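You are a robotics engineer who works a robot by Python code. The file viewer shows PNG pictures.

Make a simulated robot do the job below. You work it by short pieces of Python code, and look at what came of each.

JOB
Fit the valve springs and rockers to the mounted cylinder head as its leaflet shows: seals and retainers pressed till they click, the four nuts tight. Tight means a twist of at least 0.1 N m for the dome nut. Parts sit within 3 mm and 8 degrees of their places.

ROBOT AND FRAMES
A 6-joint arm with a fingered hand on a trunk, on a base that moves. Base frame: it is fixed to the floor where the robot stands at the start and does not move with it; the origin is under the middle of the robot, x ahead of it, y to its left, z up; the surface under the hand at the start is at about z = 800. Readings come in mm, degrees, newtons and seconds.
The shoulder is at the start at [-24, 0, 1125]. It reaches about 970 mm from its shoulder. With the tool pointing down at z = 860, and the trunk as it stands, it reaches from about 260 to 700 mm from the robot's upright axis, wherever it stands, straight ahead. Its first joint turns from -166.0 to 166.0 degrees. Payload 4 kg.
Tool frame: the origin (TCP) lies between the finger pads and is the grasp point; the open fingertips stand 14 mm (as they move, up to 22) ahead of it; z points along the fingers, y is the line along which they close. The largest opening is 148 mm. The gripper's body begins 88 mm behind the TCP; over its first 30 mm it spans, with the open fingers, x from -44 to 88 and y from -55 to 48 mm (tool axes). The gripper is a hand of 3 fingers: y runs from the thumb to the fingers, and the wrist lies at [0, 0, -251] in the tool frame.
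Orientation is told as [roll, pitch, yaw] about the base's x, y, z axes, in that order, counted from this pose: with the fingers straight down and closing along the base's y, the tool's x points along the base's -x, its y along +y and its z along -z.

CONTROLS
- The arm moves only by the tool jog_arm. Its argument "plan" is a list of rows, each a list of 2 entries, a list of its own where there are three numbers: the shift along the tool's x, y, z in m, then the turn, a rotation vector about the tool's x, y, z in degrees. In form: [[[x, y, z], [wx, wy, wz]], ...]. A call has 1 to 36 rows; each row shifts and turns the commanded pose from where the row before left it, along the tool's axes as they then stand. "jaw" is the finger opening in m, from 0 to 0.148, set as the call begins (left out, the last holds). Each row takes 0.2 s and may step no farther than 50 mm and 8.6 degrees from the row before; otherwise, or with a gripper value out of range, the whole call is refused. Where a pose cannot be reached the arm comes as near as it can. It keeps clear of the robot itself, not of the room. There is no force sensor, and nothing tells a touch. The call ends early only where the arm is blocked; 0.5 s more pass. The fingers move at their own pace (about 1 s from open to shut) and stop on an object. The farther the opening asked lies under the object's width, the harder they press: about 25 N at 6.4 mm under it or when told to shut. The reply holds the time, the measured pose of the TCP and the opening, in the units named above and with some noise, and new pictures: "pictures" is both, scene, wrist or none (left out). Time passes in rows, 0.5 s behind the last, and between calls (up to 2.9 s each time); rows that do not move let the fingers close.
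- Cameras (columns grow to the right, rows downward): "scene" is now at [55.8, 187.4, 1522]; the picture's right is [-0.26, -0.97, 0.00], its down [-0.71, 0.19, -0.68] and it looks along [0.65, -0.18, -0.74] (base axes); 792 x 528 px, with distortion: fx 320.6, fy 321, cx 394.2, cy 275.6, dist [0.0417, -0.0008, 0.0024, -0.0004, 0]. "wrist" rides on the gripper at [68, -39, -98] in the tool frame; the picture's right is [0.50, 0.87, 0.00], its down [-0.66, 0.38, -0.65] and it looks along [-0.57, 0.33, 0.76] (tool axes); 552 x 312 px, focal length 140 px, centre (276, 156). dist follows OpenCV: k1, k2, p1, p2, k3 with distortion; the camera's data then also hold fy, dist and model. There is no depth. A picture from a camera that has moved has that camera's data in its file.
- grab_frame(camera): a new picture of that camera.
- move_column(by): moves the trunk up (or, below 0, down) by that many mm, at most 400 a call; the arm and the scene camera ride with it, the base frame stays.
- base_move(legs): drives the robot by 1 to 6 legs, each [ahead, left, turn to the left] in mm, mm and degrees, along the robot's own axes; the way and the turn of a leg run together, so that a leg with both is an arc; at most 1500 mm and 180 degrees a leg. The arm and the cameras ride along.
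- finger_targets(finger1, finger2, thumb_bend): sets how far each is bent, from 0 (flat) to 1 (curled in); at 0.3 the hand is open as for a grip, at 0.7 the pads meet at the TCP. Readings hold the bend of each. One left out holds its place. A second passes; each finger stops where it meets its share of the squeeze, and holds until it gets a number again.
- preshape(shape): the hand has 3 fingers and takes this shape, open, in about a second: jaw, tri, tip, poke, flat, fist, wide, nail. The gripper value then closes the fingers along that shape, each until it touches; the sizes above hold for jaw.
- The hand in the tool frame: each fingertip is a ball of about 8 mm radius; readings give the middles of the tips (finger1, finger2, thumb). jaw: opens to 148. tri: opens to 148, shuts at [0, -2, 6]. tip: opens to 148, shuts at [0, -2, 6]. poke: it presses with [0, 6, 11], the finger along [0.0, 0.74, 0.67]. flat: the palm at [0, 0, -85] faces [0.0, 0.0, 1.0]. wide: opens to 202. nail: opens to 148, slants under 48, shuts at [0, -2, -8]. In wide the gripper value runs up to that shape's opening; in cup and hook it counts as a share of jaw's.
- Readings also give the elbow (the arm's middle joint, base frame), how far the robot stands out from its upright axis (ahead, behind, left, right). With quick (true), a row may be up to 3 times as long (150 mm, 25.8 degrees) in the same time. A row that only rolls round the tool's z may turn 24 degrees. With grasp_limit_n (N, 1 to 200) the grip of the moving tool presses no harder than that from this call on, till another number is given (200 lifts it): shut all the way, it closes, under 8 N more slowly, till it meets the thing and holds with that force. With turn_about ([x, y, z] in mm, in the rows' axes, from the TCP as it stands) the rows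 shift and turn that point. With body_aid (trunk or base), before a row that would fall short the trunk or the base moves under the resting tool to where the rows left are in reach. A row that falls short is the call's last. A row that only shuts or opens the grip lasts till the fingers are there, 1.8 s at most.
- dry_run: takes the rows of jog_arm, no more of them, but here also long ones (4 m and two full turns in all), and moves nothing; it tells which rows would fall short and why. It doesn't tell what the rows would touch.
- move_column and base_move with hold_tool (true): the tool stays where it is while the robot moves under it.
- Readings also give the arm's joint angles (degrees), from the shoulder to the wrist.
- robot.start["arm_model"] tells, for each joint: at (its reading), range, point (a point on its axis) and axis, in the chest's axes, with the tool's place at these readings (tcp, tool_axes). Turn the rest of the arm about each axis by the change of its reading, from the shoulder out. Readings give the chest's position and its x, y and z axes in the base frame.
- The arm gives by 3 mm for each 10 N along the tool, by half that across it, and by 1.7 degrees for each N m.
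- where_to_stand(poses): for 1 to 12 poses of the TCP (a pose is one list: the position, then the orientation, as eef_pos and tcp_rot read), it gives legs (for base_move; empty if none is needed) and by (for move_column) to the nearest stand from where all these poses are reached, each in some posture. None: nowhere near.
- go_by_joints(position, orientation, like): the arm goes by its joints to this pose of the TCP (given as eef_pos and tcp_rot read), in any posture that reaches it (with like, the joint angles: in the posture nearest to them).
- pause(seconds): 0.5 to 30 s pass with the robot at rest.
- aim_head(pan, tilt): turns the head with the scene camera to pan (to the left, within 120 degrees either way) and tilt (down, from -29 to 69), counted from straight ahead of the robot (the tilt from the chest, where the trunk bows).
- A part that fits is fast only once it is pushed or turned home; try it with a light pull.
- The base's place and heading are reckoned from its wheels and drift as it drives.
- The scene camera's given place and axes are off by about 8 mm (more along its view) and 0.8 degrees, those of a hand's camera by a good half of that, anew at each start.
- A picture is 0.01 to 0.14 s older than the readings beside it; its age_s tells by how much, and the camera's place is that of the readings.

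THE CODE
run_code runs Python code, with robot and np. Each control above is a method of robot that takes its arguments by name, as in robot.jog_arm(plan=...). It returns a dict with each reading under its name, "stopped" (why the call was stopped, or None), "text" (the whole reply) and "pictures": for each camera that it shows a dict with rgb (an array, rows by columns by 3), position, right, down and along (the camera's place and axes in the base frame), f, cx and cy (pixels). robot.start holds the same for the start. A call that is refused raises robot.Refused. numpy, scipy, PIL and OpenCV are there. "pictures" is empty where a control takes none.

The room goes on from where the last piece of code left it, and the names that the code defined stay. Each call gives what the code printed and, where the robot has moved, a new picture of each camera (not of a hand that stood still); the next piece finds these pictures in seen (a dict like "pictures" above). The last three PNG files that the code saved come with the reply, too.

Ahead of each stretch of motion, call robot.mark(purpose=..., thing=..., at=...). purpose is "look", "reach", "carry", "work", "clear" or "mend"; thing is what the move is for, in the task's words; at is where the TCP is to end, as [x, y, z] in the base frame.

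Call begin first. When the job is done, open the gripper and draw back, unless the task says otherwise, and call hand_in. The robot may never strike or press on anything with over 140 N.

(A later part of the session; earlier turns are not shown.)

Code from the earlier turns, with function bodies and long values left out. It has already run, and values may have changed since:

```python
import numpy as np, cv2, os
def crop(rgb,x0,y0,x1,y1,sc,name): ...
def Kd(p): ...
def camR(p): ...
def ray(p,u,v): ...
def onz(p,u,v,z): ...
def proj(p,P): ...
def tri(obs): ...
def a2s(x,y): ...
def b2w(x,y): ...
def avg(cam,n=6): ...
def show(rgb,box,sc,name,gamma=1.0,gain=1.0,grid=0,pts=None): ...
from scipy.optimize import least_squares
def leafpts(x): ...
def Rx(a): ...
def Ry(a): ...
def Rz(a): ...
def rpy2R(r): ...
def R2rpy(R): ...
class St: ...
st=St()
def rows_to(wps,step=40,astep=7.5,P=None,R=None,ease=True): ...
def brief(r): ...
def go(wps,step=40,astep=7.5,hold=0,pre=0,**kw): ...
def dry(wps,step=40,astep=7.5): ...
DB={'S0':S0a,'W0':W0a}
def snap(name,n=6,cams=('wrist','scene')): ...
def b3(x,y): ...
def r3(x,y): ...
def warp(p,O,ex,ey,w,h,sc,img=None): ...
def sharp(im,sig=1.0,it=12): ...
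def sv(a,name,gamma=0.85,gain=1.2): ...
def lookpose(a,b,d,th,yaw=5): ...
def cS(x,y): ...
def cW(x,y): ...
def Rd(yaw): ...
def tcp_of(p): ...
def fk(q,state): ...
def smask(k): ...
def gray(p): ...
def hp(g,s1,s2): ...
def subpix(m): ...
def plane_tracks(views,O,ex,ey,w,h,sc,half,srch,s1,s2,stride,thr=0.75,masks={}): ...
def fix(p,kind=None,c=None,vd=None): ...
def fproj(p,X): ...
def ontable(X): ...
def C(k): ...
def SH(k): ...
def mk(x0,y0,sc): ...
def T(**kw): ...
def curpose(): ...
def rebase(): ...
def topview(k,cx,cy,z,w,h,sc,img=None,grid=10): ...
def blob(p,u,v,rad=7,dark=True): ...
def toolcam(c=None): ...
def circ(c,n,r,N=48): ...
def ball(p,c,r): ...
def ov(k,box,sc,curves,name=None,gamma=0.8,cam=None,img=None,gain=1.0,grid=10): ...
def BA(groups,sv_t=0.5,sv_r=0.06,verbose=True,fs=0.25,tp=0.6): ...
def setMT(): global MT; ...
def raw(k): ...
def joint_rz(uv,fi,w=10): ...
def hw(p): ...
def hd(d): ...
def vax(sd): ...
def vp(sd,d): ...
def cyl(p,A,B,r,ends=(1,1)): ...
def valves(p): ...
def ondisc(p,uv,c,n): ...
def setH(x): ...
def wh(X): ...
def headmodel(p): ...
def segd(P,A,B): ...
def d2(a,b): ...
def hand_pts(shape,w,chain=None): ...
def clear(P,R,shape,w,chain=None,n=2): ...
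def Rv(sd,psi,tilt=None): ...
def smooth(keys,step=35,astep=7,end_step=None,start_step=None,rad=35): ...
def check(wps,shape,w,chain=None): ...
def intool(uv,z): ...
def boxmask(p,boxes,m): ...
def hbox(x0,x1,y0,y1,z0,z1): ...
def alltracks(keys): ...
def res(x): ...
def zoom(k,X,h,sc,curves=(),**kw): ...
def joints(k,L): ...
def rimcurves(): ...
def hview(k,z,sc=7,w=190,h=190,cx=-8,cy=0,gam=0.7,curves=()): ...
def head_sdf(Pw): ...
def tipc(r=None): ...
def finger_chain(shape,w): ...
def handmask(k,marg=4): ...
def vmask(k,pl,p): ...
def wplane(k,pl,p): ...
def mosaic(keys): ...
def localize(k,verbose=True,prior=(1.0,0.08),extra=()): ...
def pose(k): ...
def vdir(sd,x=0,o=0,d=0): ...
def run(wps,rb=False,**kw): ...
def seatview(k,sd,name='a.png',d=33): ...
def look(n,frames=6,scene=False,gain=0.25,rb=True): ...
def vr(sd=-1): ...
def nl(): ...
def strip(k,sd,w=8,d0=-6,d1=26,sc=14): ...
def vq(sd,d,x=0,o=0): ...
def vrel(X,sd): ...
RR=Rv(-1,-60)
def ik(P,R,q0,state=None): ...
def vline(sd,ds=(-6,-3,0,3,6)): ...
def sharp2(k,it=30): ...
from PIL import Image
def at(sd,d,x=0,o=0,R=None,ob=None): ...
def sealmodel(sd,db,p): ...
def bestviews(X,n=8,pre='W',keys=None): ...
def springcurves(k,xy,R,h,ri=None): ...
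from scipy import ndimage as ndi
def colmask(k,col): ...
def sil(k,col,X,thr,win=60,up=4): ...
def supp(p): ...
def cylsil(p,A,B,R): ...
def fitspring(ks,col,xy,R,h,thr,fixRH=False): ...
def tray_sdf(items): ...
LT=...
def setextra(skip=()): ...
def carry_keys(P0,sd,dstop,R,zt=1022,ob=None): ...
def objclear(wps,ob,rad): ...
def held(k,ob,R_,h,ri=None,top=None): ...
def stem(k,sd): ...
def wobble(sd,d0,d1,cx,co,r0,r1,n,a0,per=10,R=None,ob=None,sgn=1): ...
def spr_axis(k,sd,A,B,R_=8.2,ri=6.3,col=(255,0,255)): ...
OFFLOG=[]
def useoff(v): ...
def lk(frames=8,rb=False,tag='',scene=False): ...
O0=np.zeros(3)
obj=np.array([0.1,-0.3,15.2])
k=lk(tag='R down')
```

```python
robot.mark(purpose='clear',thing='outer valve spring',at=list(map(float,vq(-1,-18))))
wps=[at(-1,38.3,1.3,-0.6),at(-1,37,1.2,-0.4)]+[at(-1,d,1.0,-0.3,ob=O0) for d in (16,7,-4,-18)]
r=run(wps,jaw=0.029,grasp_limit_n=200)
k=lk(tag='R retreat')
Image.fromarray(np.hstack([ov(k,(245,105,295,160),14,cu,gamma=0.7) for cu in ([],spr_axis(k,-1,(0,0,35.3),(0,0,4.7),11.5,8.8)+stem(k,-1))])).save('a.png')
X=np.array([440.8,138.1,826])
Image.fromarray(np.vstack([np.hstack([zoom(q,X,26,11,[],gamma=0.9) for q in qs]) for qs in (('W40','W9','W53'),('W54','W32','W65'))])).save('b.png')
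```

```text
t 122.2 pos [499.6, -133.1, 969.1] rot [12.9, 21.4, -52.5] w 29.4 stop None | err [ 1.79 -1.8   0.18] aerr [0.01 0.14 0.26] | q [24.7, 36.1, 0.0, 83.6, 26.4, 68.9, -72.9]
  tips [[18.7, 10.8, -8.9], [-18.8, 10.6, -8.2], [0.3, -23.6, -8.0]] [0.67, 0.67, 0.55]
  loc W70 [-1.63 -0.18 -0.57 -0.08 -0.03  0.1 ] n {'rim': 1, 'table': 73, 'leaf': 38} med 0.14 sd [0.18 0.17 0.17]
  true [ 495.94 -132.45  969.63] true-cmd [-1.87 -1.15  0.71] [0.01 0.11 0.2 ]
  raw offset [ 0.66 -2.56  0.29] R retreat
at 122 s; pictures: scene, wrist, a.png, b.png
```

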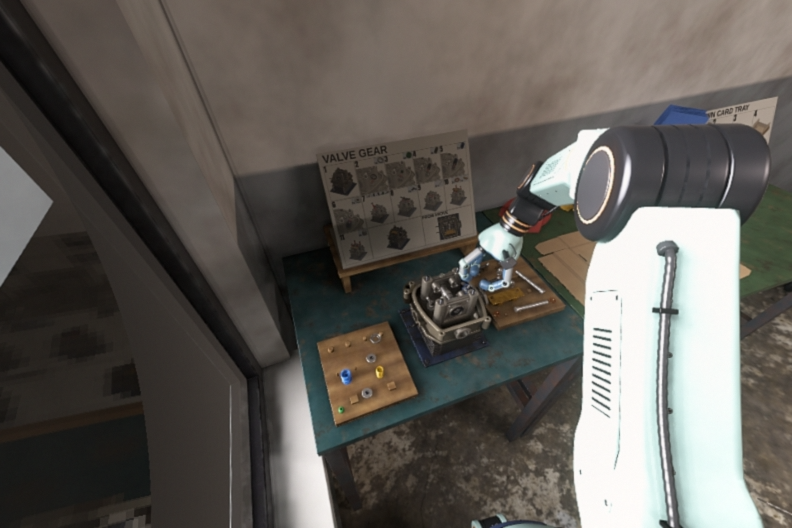

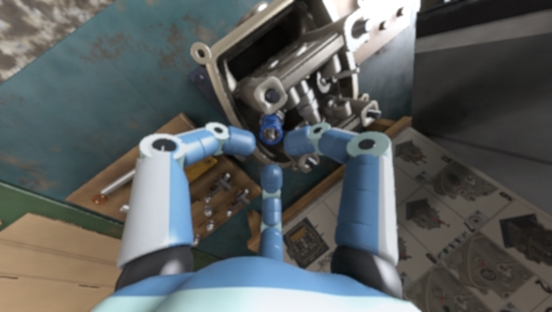

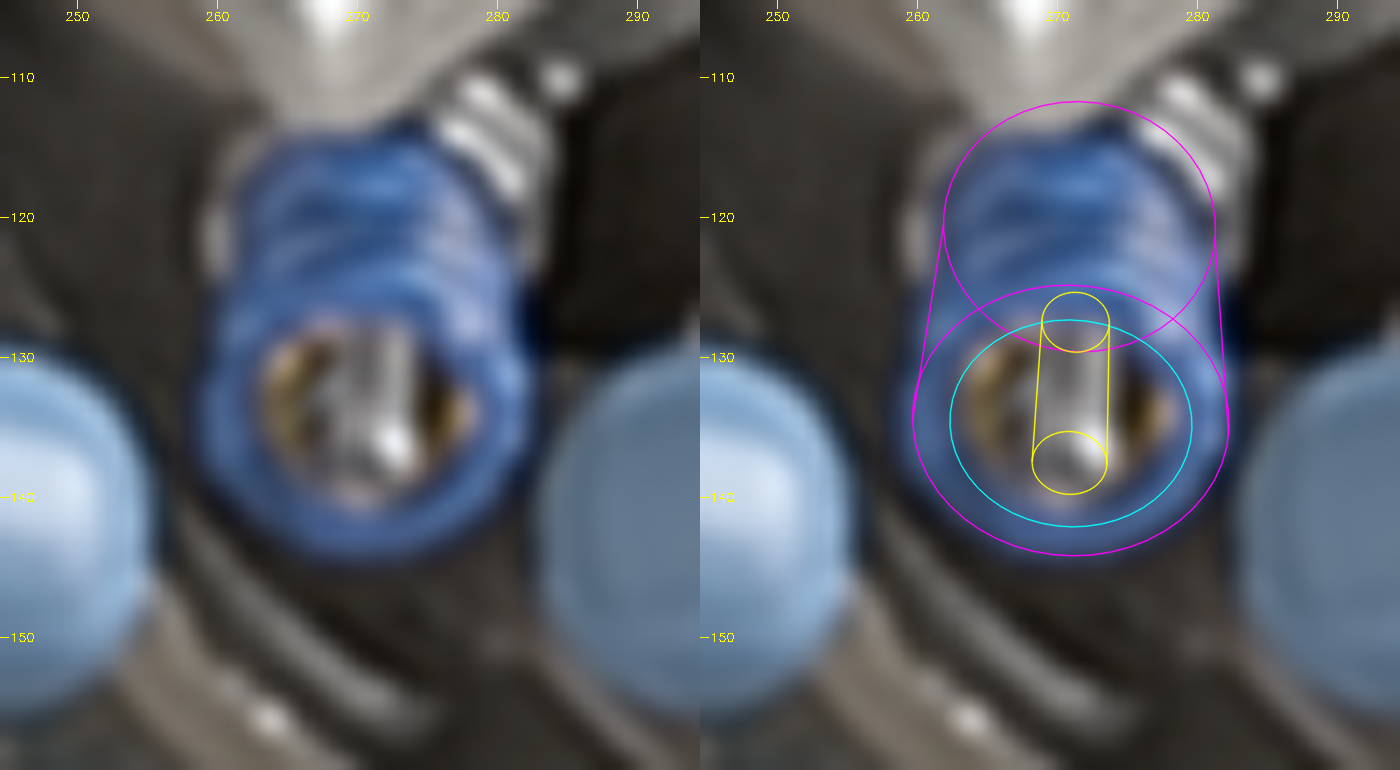

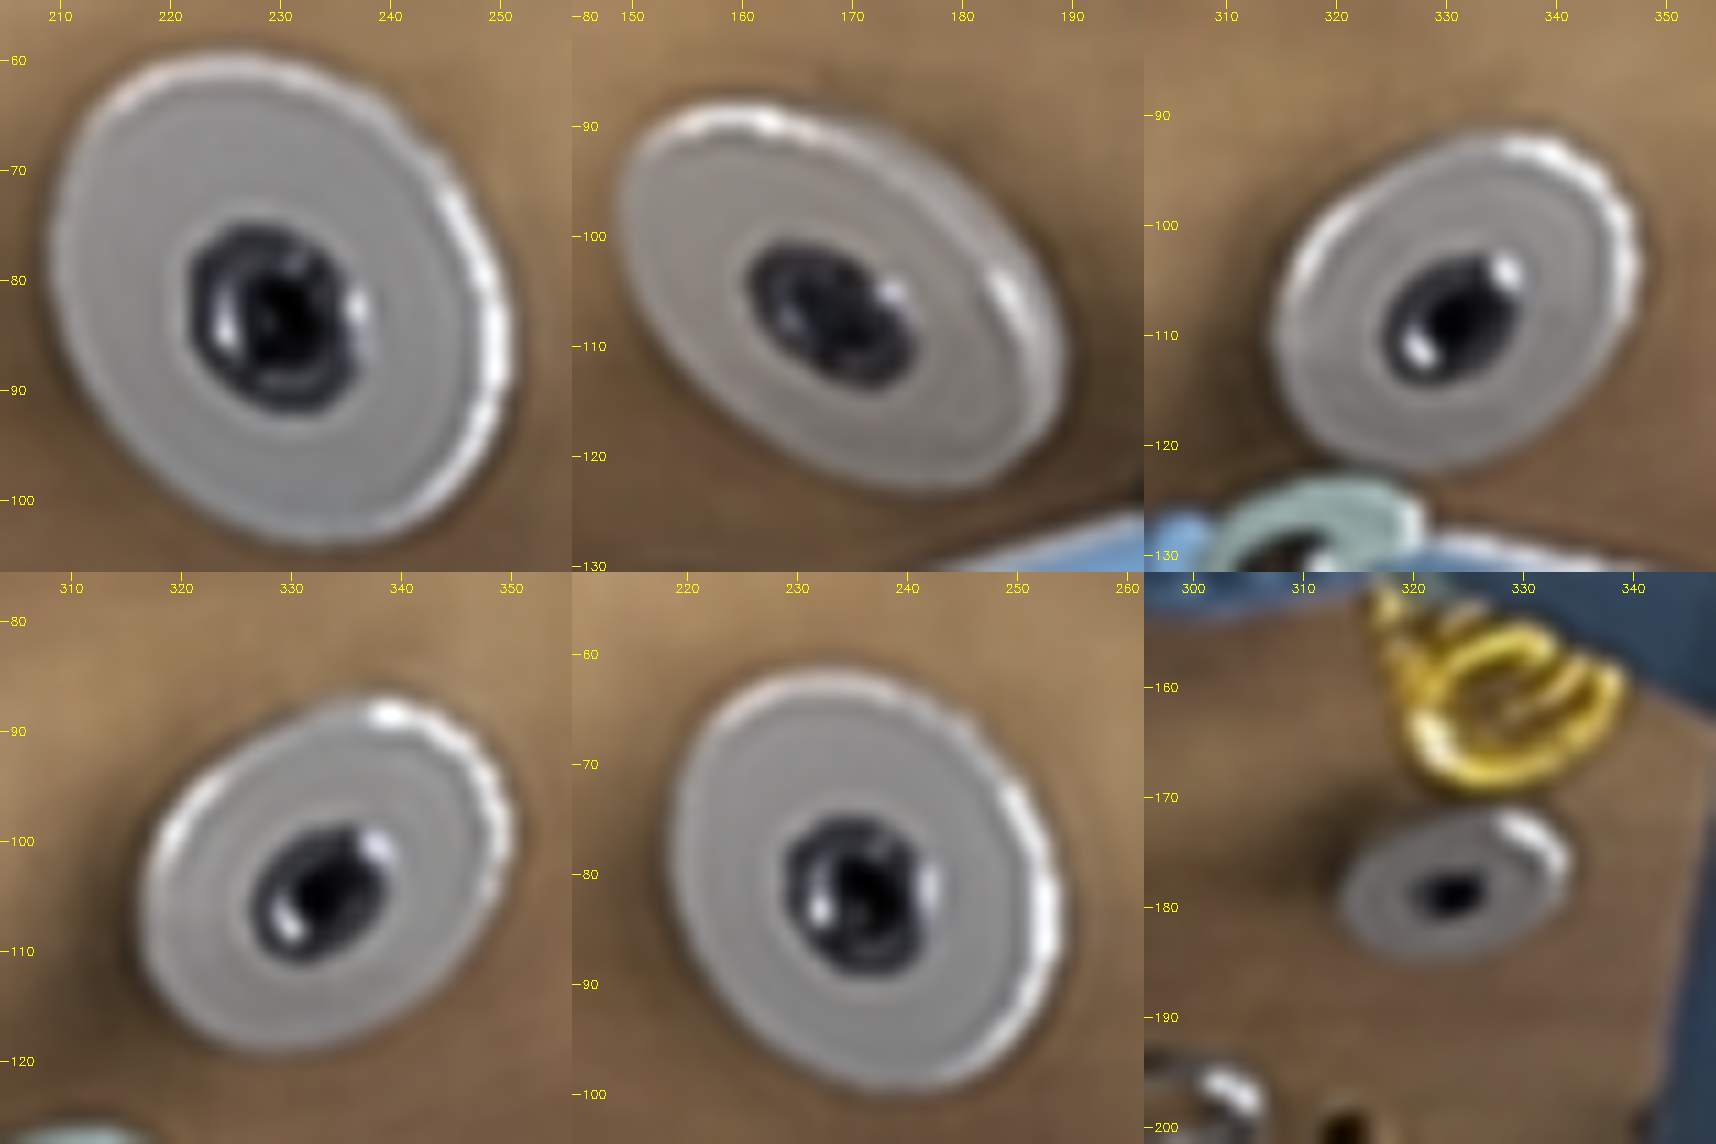

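```python
def edgepts(k,cu,fun,L=2.5,sign=1):
    """refine projected closed curve to strongest gradient along normals"""
    q=fproj(C(k),cu); t=np.roll(q,-1,0)-np.roll(q,1,0); n=np.c_[t[:,1],-t[:,0]]; n/=np.linalg.norm(n,axis=1)[:,None]+1e-9; n*=np.sign(((q-q.mean(0))*n).sum(1))[:,None]
    s=np.linspace(-L,L,41); im=fun(DB[k]['f32']/255.); out=[]
    for a,b in zip(q,n):
        pr=ndi.map_coordinates(im,[a[1]+s*b[1],a[0]+s*b[0]],order=3,mode='nearest'); g=sign*np.gradient(pr); i=np.argmax(g); out.append(a+s[i]*b)
    return np.array(out),n
brown=lambda im:(im[...,0]-im[...,2])/(im.sum(2)+0.05)
def fitdisc(ks,xy,zt,R_,t,fun=brown,free=(0,1,2,3,4),it=3,L=2.5):
    v=np.array([xy[0],xy[1],zt,R_,t],float); free=list(free)
    for _ in range(it):
        E={}
        for k in ks:
            top=circ(np.r_[v[:2],v[2]],[0,0,1],v[3],36)[:-1]; cam=C(k)['position']; fr=((top[:,:2]-v[:2])@(cam[:2]-v[:2])>v[3]**2)
            cu=top-np.outer(fr,[0,0,v[4]]); e,n=edgepts(k,cu,fun,L); E[k]=(e,n,fr)
        def f(u):
            w=v.copy(); w[free]=u; o=[]
            for k,(e,n,fr) in E.items():
                cu=circ(np.r_[w[:2],w[2]],[0,0,1],w[3],36)[:-1]-np.outer(fr,[0,0,w[4]]); o.append(((fproj(C(k),cu)-e)*n).sum(1))
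            return np.concatenate(o)
        o=least_squares(f,v[free],loss='soft_l1',f_scale=0.3); v[free]=o.x
    print(v,'med res',np.median(abs(o.fun)).round(2)); return v
v=fitdisc(['W40','W9','W53','W54','W32','W52'],(440.8,138.1),830,12,2)
for q in ['W40','W9','W53','W54','W32','W52']: fitdisc([q],v[:2],v[2],v[3],v[4],free=(0,1,2))
v2=fitdisc(['W64','W65'],(366,165),v[2],v[3],v[4],free=(0,1),L=5)
print(bestviews((365,165,826),10))
Image.fromarray(np.hstack([zoom(q,np.r_[v2[:2],826],26,14,[circ(np.r_[v2[:3]],[0,0,1],v2[3])],gamma=0.9) for q in ('W64','W65')]+[zoom('W9',np.r_[v[:2],826],26,14,[circ(np.r_[v[:3]],[0,0,1],v[3])],gamma=0.9)])).save('b.png')
```

```text
[441.18 138.41 829.51  12.1    2.06] med res 0.37
[441.45 138.09 829.12  12.1    2.06] med res 0.13
[440.8  138.49 829.58  12.1    2.06] med res 0.25
[441.41 138.44 828.94  12.1    2.06] med res 0.33
[441.06 138.57 829.97  12.1    2.06] med res 0.24
[441.57 138.92 829.66  12.1    2.06] med res 0.13
[439.82 137.77 831.79  12.1    2.06] med res 0.26
[360.93 166.95 829.51  12.1    2.06] med res 0.34
[(116, 'W65', 376, 115), (139, 'W64', 364, 99), (404, 'W0', 298, 102)]
at 122 s; pictures: none, as the robot has not moved
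```

```python
Image.fromarray(np.hstack([zoom(q,np.r_[v2[:2],826],26,11,[circ(np.r_[v2[:3]],[0,0,1],v2[3])],gamma=0.9) for q in ('W64','W65')]+[zoom('W9',np.r_[v[:2],826],26,11,[circ(np.r_[v[:3]],[0,0,1],v[3])],gamma=0.9)])).save('c.png')
LT['ret1']=(441.2,138.4,12.1,829.5); LT['ret2']=(361,167,12.1,829.5); LT.pop('out1',None); setextra(('ret1',))
for y in (-115,-100,-85,-70,-55,-45,-35,-25,-15,0):
    print(y,clear(np.r_[441.2,138.4,821],Rd(y),'nail',34,n=2))
```

```text
-115 [(10.6, 'parts', 'f2l2'), (62.1, 'rim', 'f1l0')]
-100 [(-0.1, 'parts', 'f2l2'), (62.3, 'rim', 'f1l0')]
-85 [(-11.7, 'parts', 'f2l1'), (66.9, 'rim', 'f1l0')]
-70 [(-13.9, 'parts', 'f2l1'), (76.2, 'rim', 'f1l0')]
-55 [(-2.2, 'parts', 'f2l2'), (86.7, 'rim', 'palm')]
-45 [(-4.9, 'parts', 'f0l2'), (86.7, 'rim', 'palm')]
-35 [(-3.5, 'parts', 'f0l2'), (84.2, 'rim', 'f2l0')]
-25 [(-0.4, 'parts', 'f0l1'), (76.0, 'rim', 'f2l0')]
-15 [(5.2, 'parts', 'f1l1'), (69.7, 'rim', 'f2l0')]
0 [(13.8, 'parts', 'f0l2'), (63.3, 'rim', 'f2l0')]
at 122 s; pictures: c.png
```

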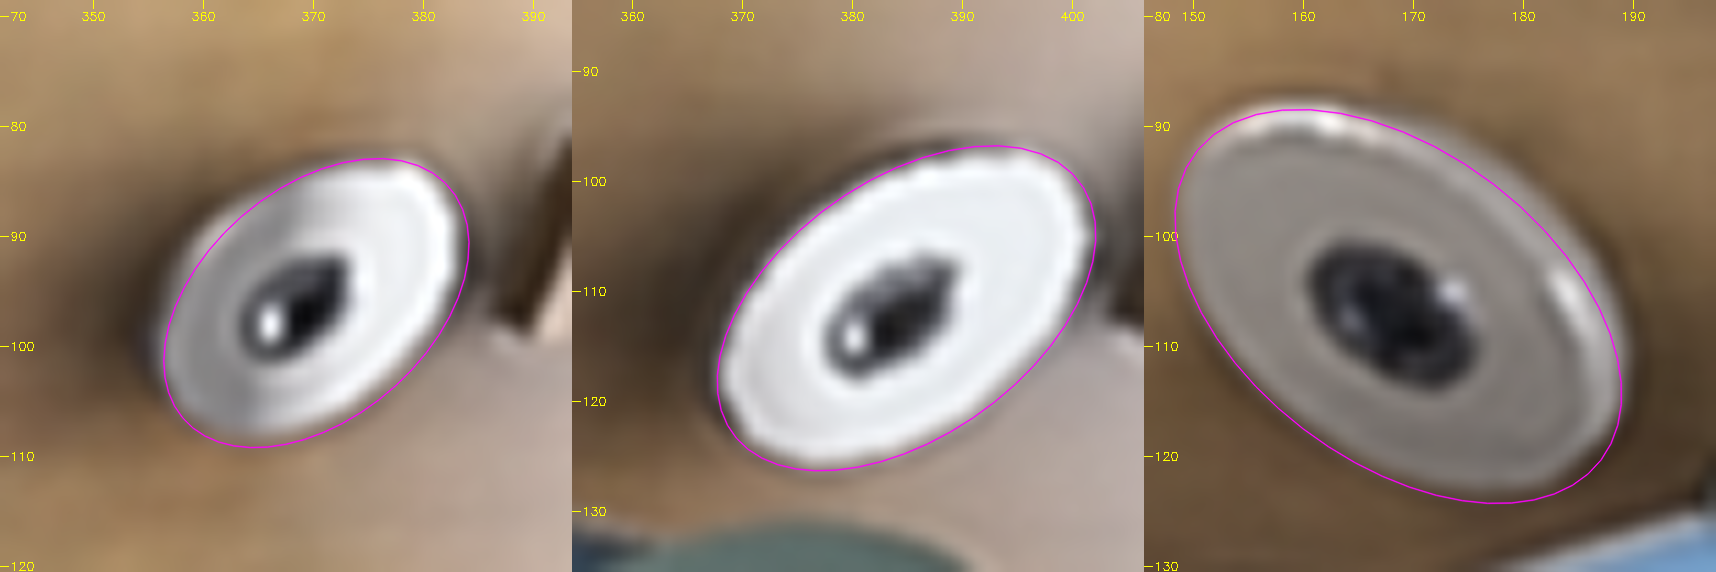

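```python
S3=np.array([441.2,138.4]); Rg=Rd(-2); useoff((1.5,-3.5,3.2))
keys=[(np.array([490,-112,1008.]),None),(np.array([455,60,1003.]),None),(np.r_[S3,925],Rg),(np.r_[S3,846],Rg)]
wps=smooth(keys,step=40,astep=7,start_step=14,end_step=10,rad=45)
assert check(wps,'nail',33)>8
robot.mark(purpose='reach',thing='spring retainer',at=[float(S3[0]),float(S3[1]),821.5])
r=run(wps,jaw=0.033,grasp_limit_n=200)
k=lk(6,tag='tray approach')
v=fitdisc([k],S3,829.5,12.0,2.06,free=(0,1))
Image.fromarray(np.hstack([zoom(k,np.r_[S3,829],30,12,cu,gamma=0.8) for cu in ([],[circ(np.r_[S3,829.5],[0,0,1],12)])])).save('a.png')
```

```text
rows 13 min clear (16.8, 'parts', 'f0l2') at row 12
t 125.3 pos [442.4, 139.7, 845.6] rot [0.0, 0.0, -2.0] w 32.6 stop None | err [ 1.2  1.3 -0.4] aerr [ 0. -0.  0.] | q [-16.7, 35.2, 0.0, 107.3, -4.1, 30.2, -67.9]
  tips [[20.6, 12.0, -8.8], [-21.0, 12.3, -8.2], [0.4, -24.4, -7.7]] [0.66, 0.66, 0.54]
  loc W71 [ 0.1  -0.42 -0.17 -0.01  0.   -0.02] n {'table': 20} med 0.19 sd [0.82 0.4  0.58]
  true [442.33 140.89 846.11] true-cmd [1.13 2.49 0.11] [ 0.04 -0.03  0.13]
  raw offset [ 2.63 -1.01  3.31] tray approach
[441.09 138.53 829.5   12.     2.06] med res 0.25
at 125 s; pictures: scene, wrist, a.png
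```

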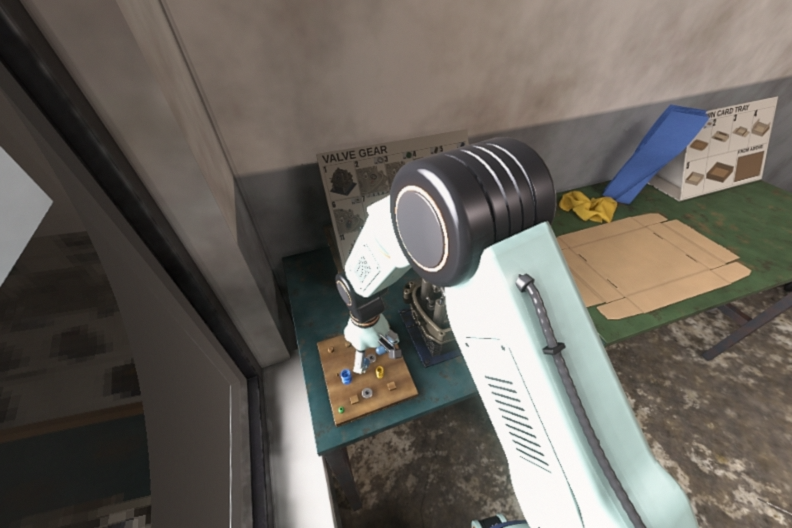

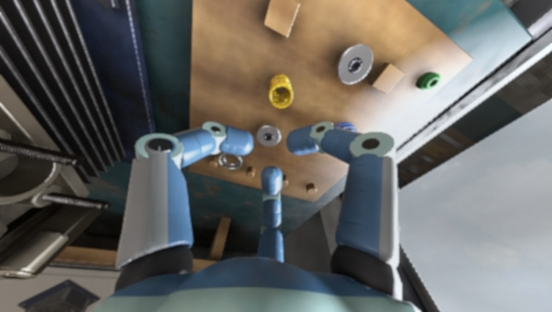

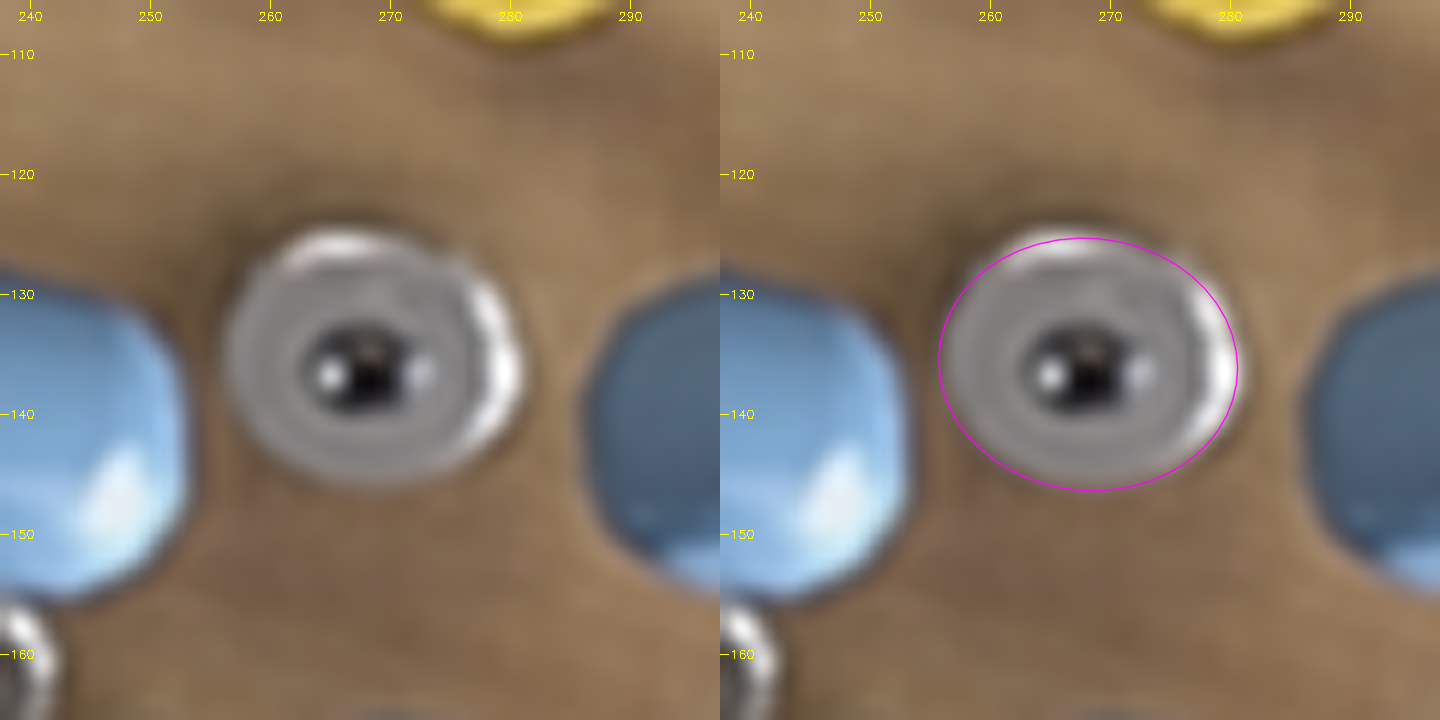

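```python
S3=v[:2]; useoff((2.1,-0.3,2.4))
G=np.r_[S3,821.3]-Rg@np.array([0.2,-0.6,0])
r=run([(np.r_[G[:2],z],Rg,50) for z in (838,830,824,G[2])])
k=lk(6,tag='tray down'); v=fitdisc([k],S3,829.5,12.0,2.06,free=(0,1),L=1.5)
print('in tool',st.Rt.T@(np.r_[v[:2],829.5]-st.Pt),st.Rt.T@(np.r_[S3,829.5]-st.Pt),tipc())
Image.fromarray(np.hstack([zoom(k,np.r_[S3,829],30,12,cu,gamma=0.8) for cu in ([],[circ(np.r_[S3,829.5],[0,0,1],12)])])).save('a.png')
```

```text
t 126.6 pos [440.9, 136.5, 819.6] rot [0.0, 0.0, -2.0] w 32.8 stop None | err [-0.41 -2.63 -1.7 ] aerr [ 0. -0.  0.] | q [-16.1, 38.2, 0.0, 107.4, -4.4, 27.1, -68.1]
  tips [[20.6, 12.0, -8.8], [-21.0, 12.3, -8.2], [0.4, -24.4, -7.7]] [0.66, 0.66, 0.54]
  loc W72 [-0.17  0.99 -0.18  0.01  0.01  0.03] n {'table': 8} med 0.28 sd [0.9  0.44 0.57]
  true [440.63 136.56 820.49] true-cmd [-0.68 -2.56 -0.81] [ 0.07 -0.01  0.12]
  raw offset [ 1.42 -2.86  1.59] tray down
[440.73 138.24 829.5   12.     2.06] med res 0.45
in tool [-0.05  1.69 -9.  ] [-0.4  2.  -9. ] (array([-0.29, -0.21, -8.23]), np.float64(24.197203137572096))
at 127 s; pictures: scene, wrist, a.png
```

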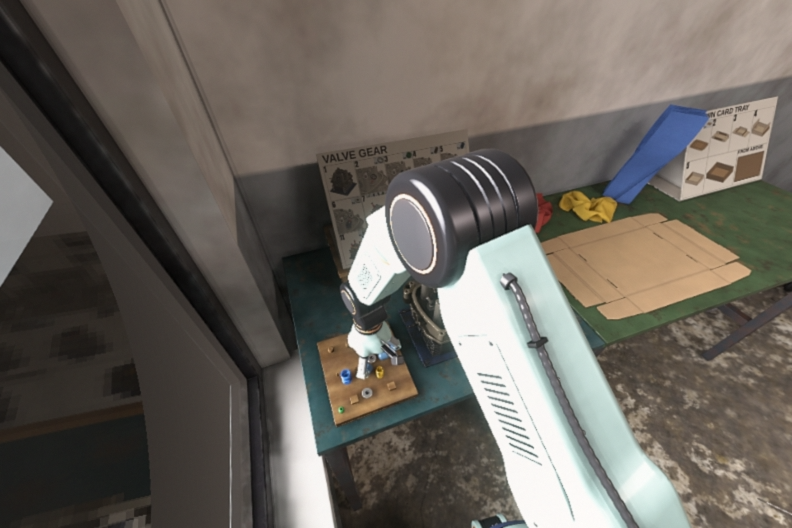

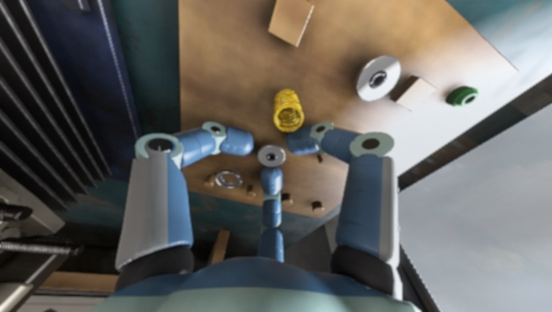

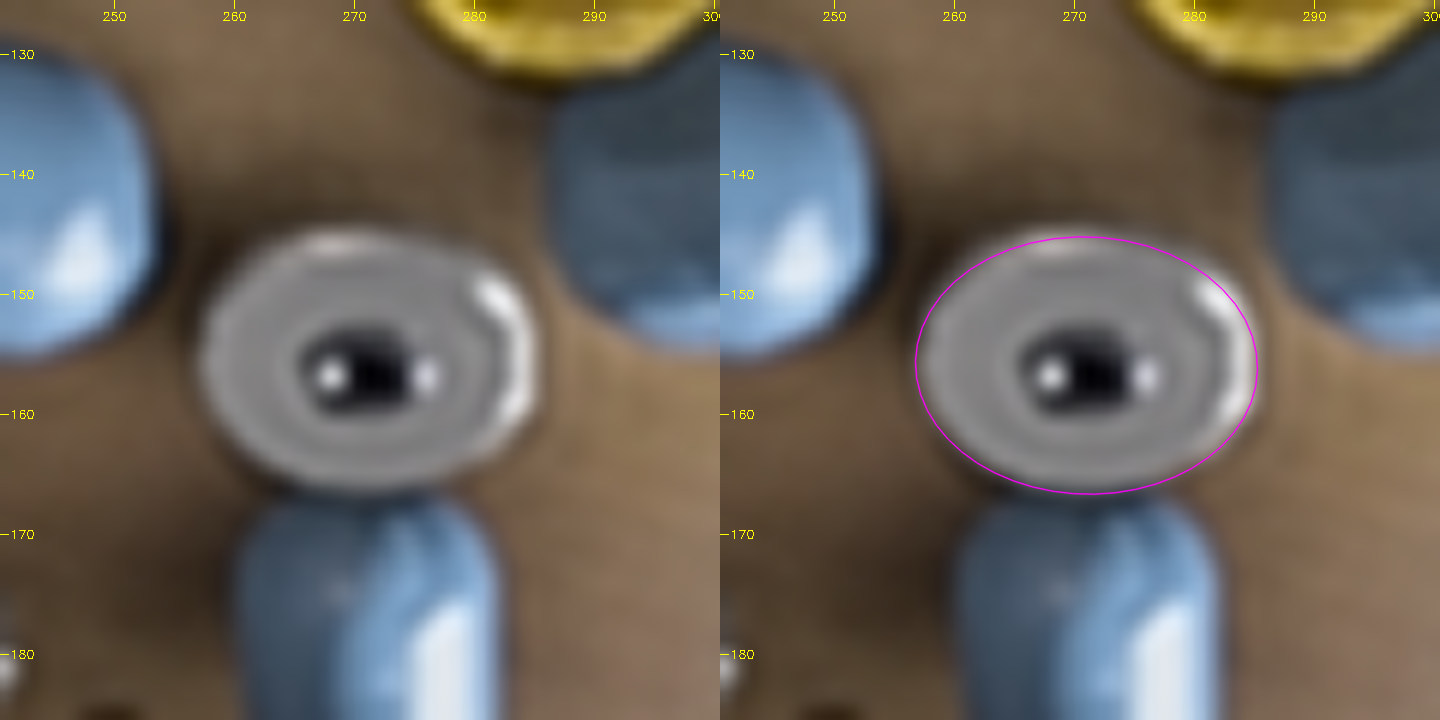

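```python
P1=st.P+Rg@np.array([-0.2,2.4,-0.9])
r=run([(P1,Rg,50)],hold=4,jaw=0.0,grasp_limit_n=5)
k=lk(8); print(tipc())
def helddisc(k,top,R_=11.9,t=2,n=(0,0,1)):
    P,R=pose(k); return [circ(P+R@np.array(top,float),R@np.array(n,float),R_),circ(P+R@np.array(top,float),R@np.array(n,float),4.4)]
Image.fromarray(np.hstack([ov(k,(245,130,295,180),16,cu,gamma=0.8) for cu in ([],helddisc(k,(0,0,-8.2)))])).save('a.png')
```

```text
t 127.8 pos [442.0, 138.7, 819.8] rot [0.0, 0.0, -2.0] w 20.8 stop None | err [ 0.4  -2.82 -2.4 ] aerr [ 0. -0.  0.] | q [-16.5, 38.1, 0.0, 107.3, -4.5, 27.3, -67.8]
  tips [[14.8, 9.1, -8.2], [-15.0, 8.8, -9.3], [-1.0, -17.9, -8.6]] [0.71, 0.71, 0.58]
  loc W73 [ 0.33  0.18  0.67  0.   -0.02  0.01] n {'table': 5} med 0.26 sd [0.91 0.47 0.59]
  true [440.05 139.44 821.76] true-cmd [-1.54 -2.08 -0.44] [ 0.08 -0.02  0.1 ]
  raw offset [ 0.56 -2.38  1.96] 
(array([-0.01, -0.36, -8.7 ]), np.float64(17.569582418252732))
at 128 s; pictures: scene, wrist, a.png
```

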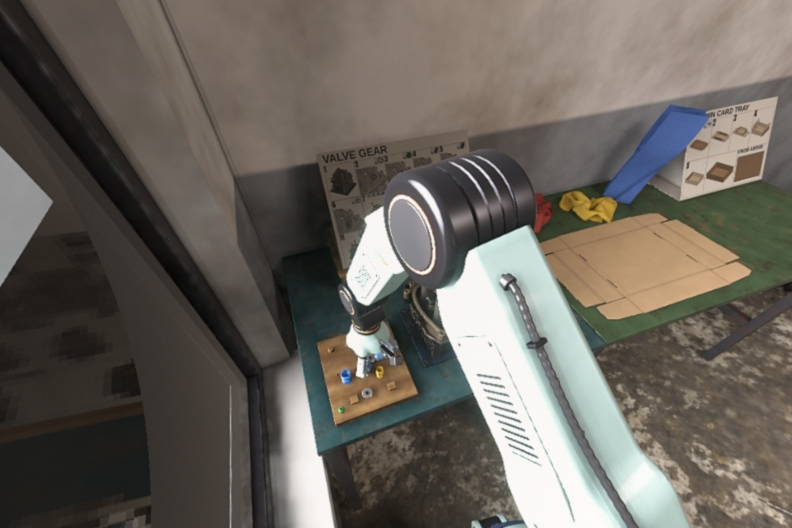

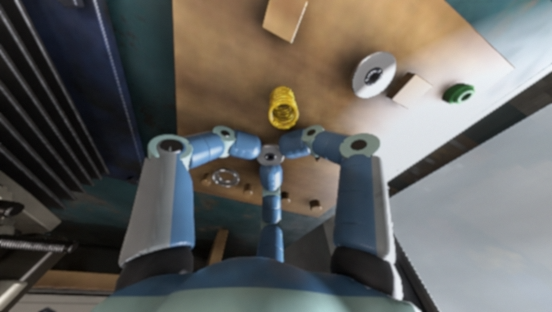

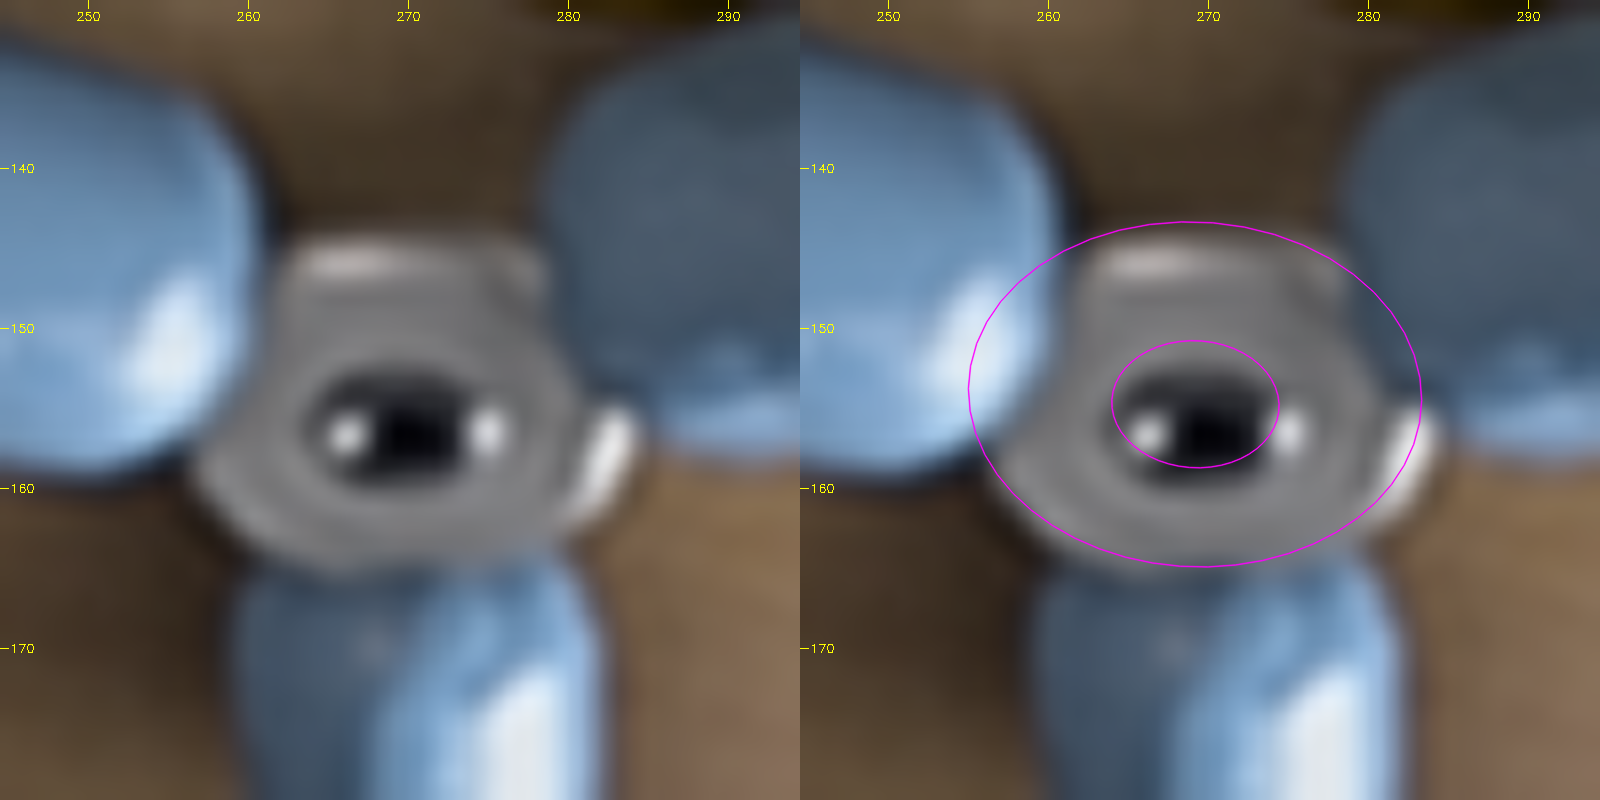

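```python
obj=np.array([0.2,0.2,-1.2])
robot.mark(purpose='carry',thing='spring retainer',at=list(map(float,at(-1,10.5)[0])))
P0=st.P.copy(); useoff((1.3,-1.0,0))
A,B=carry_keys(st.P,-1,-9,RR)
keys=[(np.r_[st.P[:2],900],Rg),(np.array([452,70,1003.]),None),(np.array([486,-100,1010.]),None),(B,RR),(A,RR)]
wps=smooth(keys,step=40,astep=7,start_step=6,end_step=7,rad=45)
assert check(wps,'nail',20)>6; objclear(wps,obj,6)
r=run(wps)
k=lk(12,tag='R approach'); vr()
Image.fromarray(np.hstack([ov(k,(245,115,295,175),15,cu,gamma=0.7) for cu in ([],helddisc(k,(0.2,0.2,-9.5))+stem(k,-1))])).save('a.png')
```

```text
rows 15 min clear (16.3, 'parts', 'f0l2') at row 0
object clear (23.400793517642825, 'tower') row 14
t 131.3 pos [498.4, -128.8, 959.2] rot [12.8, 21.5, -53.0] w 20.3 stop None | err [ 1.97 -1.15 -0.22] aerr [ 0.04  0.28 -0.2 ] | q [24.4, 36.7, 0.0, 84.4, 26.7, 67.5, -73.0]
  tips [[15.1, 9.2, -9.1], [-14.8, 8.2, -9.3], [-1.0, -17.9, -8.6]] [0.71, 0.71, 0.58]
  loc W74 [ 0.18  0.83 -0.26 -0.07 -0.02  0.  ] n {'rim': 1, 'table': 72, 'leaf': 44} med 0.15 sd [0.17 0.17 0.16]
  true [ 496.63 -128.74  960.38] true-cmd [ 0.2  -1.09  0.96] [ 0.06  0.26 -0.07]
  raw offset [ 1.5  -2.09  0.96] R approach
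  valve-rel: true [  0.11   0.6  -10.34] cmd [ 0. -0. -9.] tipcentre [ 0.46 -0.43 -9.  ] r 17.5
at 131 s; pictures: scene, wrist, a.png
```

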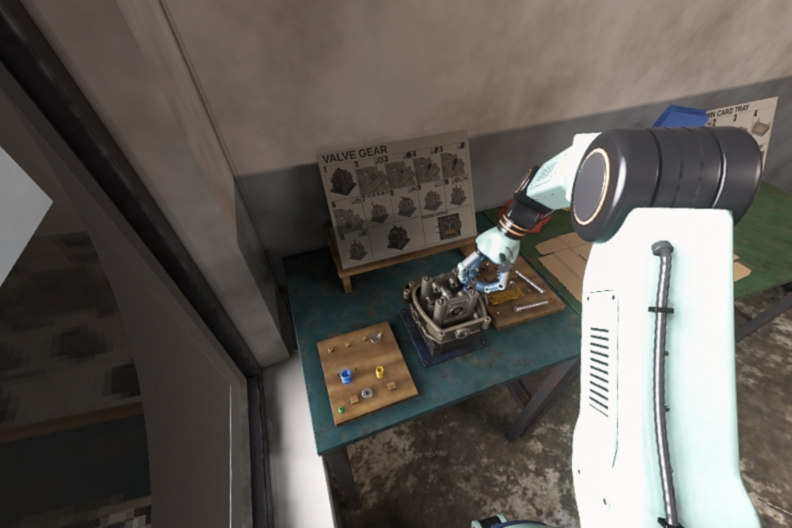

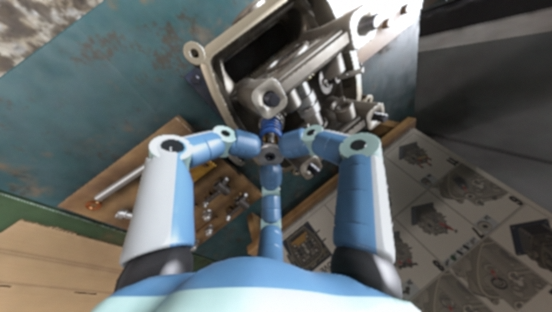

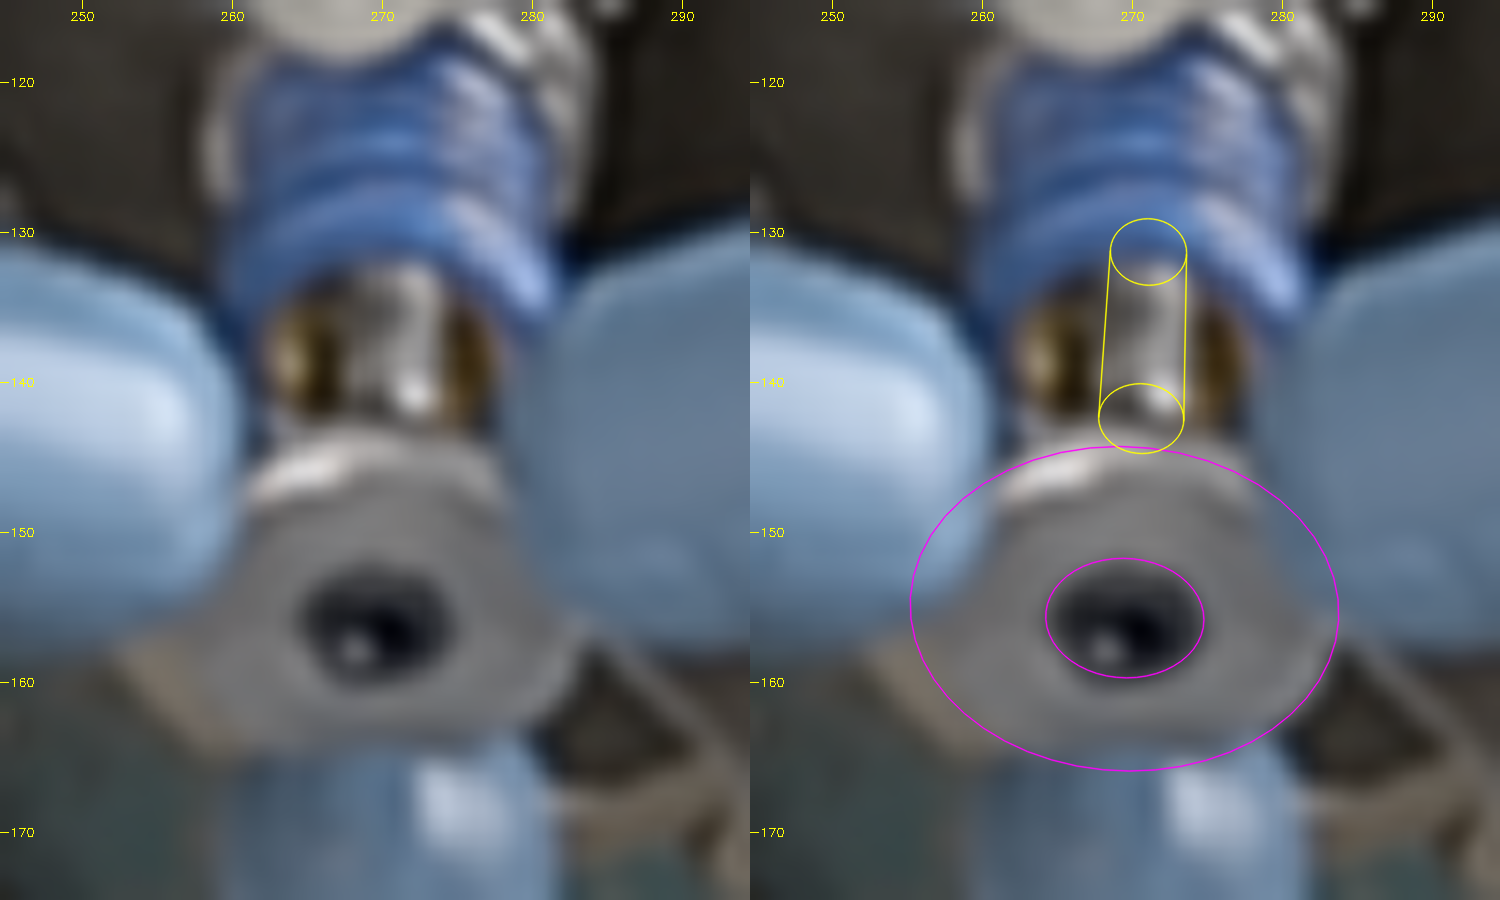

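```python
useoff(OFFLOG[-1][3])
r=run([at(-1,-6,0,-0.2),at(-1,-2.5,0,-0.3),at(-1,0,0,-0.3),at(-1,2,0,-0.3),at(-1,4,0,-0.3)])
k=lk(10,tag='R near'); vr()
Image.fromarray(np.hstack([ov(k,(245,115,295,175),15,cu,gamma=0.7) for cu in ([],helddisc(k,(0.2,0.2,-9.5))+stem(k,-1))])).save('a.png')
```

```text
t 132.7 pos [495.9, -124.5, 948.1] rot [12.8, 21.5, -53.0] w 19.7 stop None | err [-0.05 -2.56  0.36] aerr [ 0.04  0.28 -0.2 ] | q [23.8, 37.2, 0.0, 85.6, 27.2, 65.8, -73.4]
  tips [[15.2, 7.8, -9.6], [-14.6, 7.8, -8.2], [-1.0, -17.9, -8.6]] [0.71, 0.71, 0.58]
  loc W75 [ 0.31  0.58 -0.68 -0.01 -0.03  0.02] n {'rim': 1, 'table': 58, 'leaf': 42} med 0.15 sd [0.17 0.17 0.16]
  true [ 495.45 -123.17  949.35] true-cmd [-0.49 -1.23  1.61] [ 0.06  0.26 -0.04]
  raw offset [ 1.01 -3.32  2.57] R near
  valve-rel: true [-0.59  0.1   2.04] cmd [-0.  -0.3  4. ] tipcentre [ 0.3  -0.76 -8.8 ] r 17.2
at 133 s; pictures: scene, wrist, a.png
```

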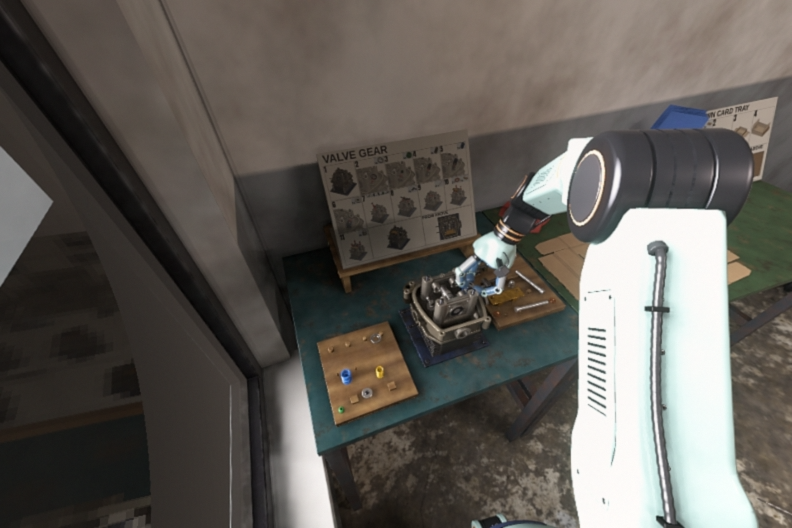

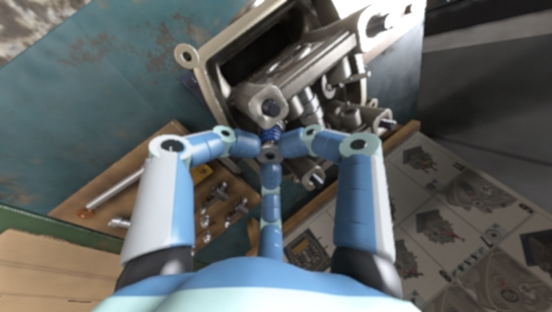

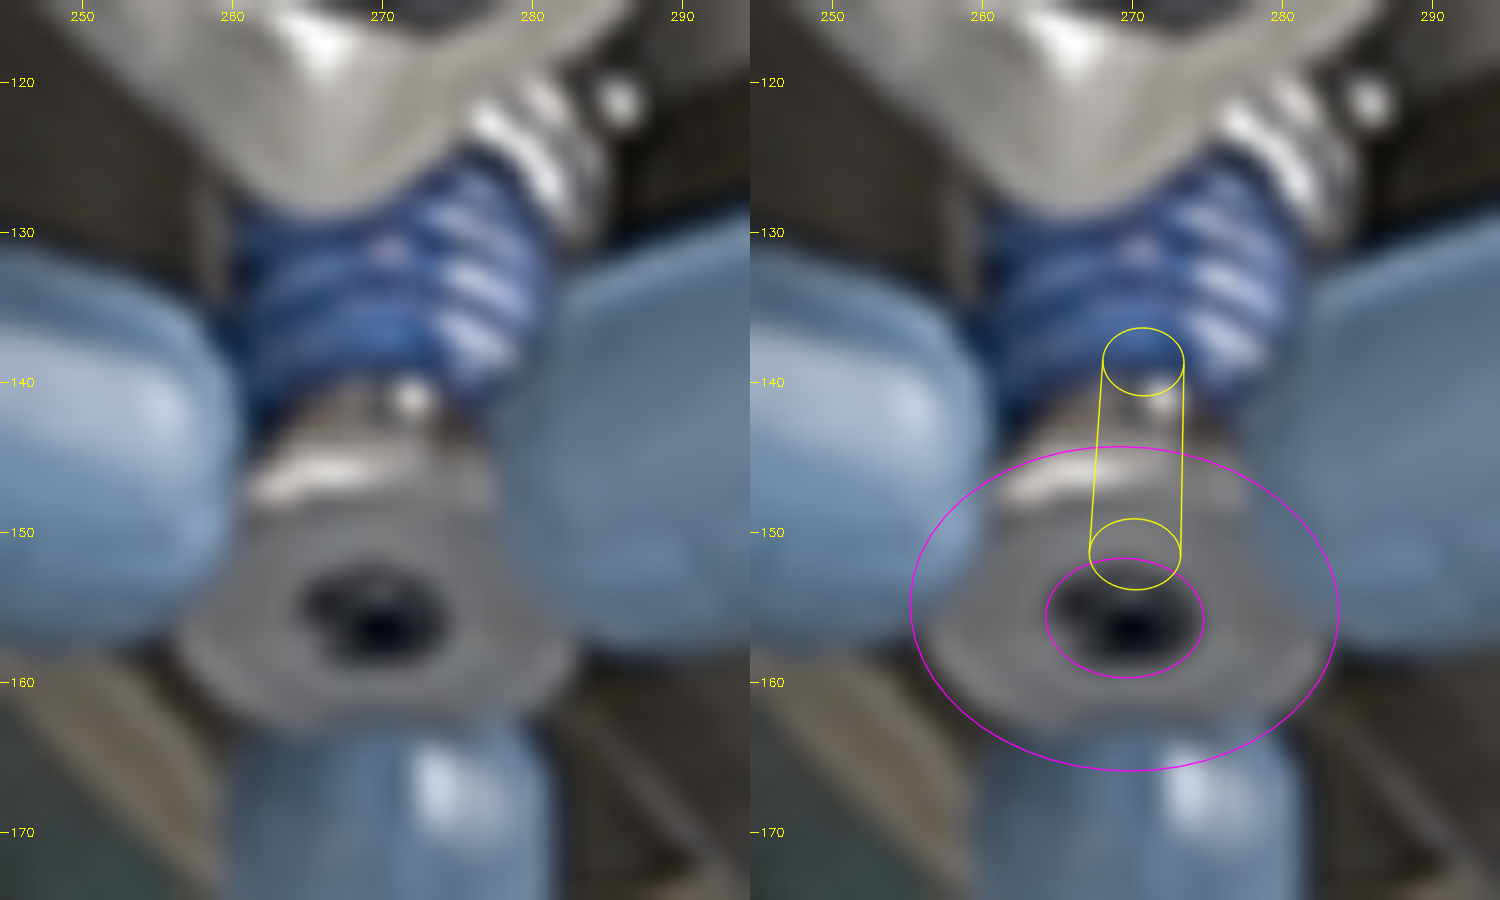

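```python
r=run([at(-1,5.5,0.7,-0.2),at(-1,7.3,0.7,-0.2)])
k=lk(10,tag='R near'); vr()
Image.fromarray(np.hstack([ov(k,(245,125,295,175),15,cu,gamma=0.7) for cu in ([],helddisc(k,(0.2,0.2,-9.5))+stem(k,-1))])).save('a.png')
```

```text
t 133.4 pos [496.7, -123.2, 944.8] rot [12.8, 21.5, -53.0] w 20.1 stop None | err [ 0.17 -2.61  0.1 ] aerr [ 0.04  0.28 -0.2 ] | q [23.6, 37.4, 0.0, 85.8, 27.3, 65.3, -73.4]
  tips [[16.1, 7.9, -9.1], [-14.6, 7.8, -8.2], [-0.4, -18.6, -7.8]] [0.71, 0.71, 0.58]
  loc W76 [ 0.19  0.65 -0.75  0.03  0.07  0.03] n {'rim': 1, 'table': 55, 'leaf': 37} med 0.14 sd [0.18 0.17 0.16]
  true [ 495.54 -120.73  945.14] true-cmd [-1.   -0.13  0.44] [ 0.    0.2  -0.06]
  raw offset [ 0.51 -2.23  1.4 ] R near
  valve-rel: true [-0.3  -0.34  6.88] cmd [ 0.7 -0.2  7.3] tipcentre [ 0.78 -0.95 -8.37] r 17.7
at 133 s; pictures: scene, wrist, a.png
```

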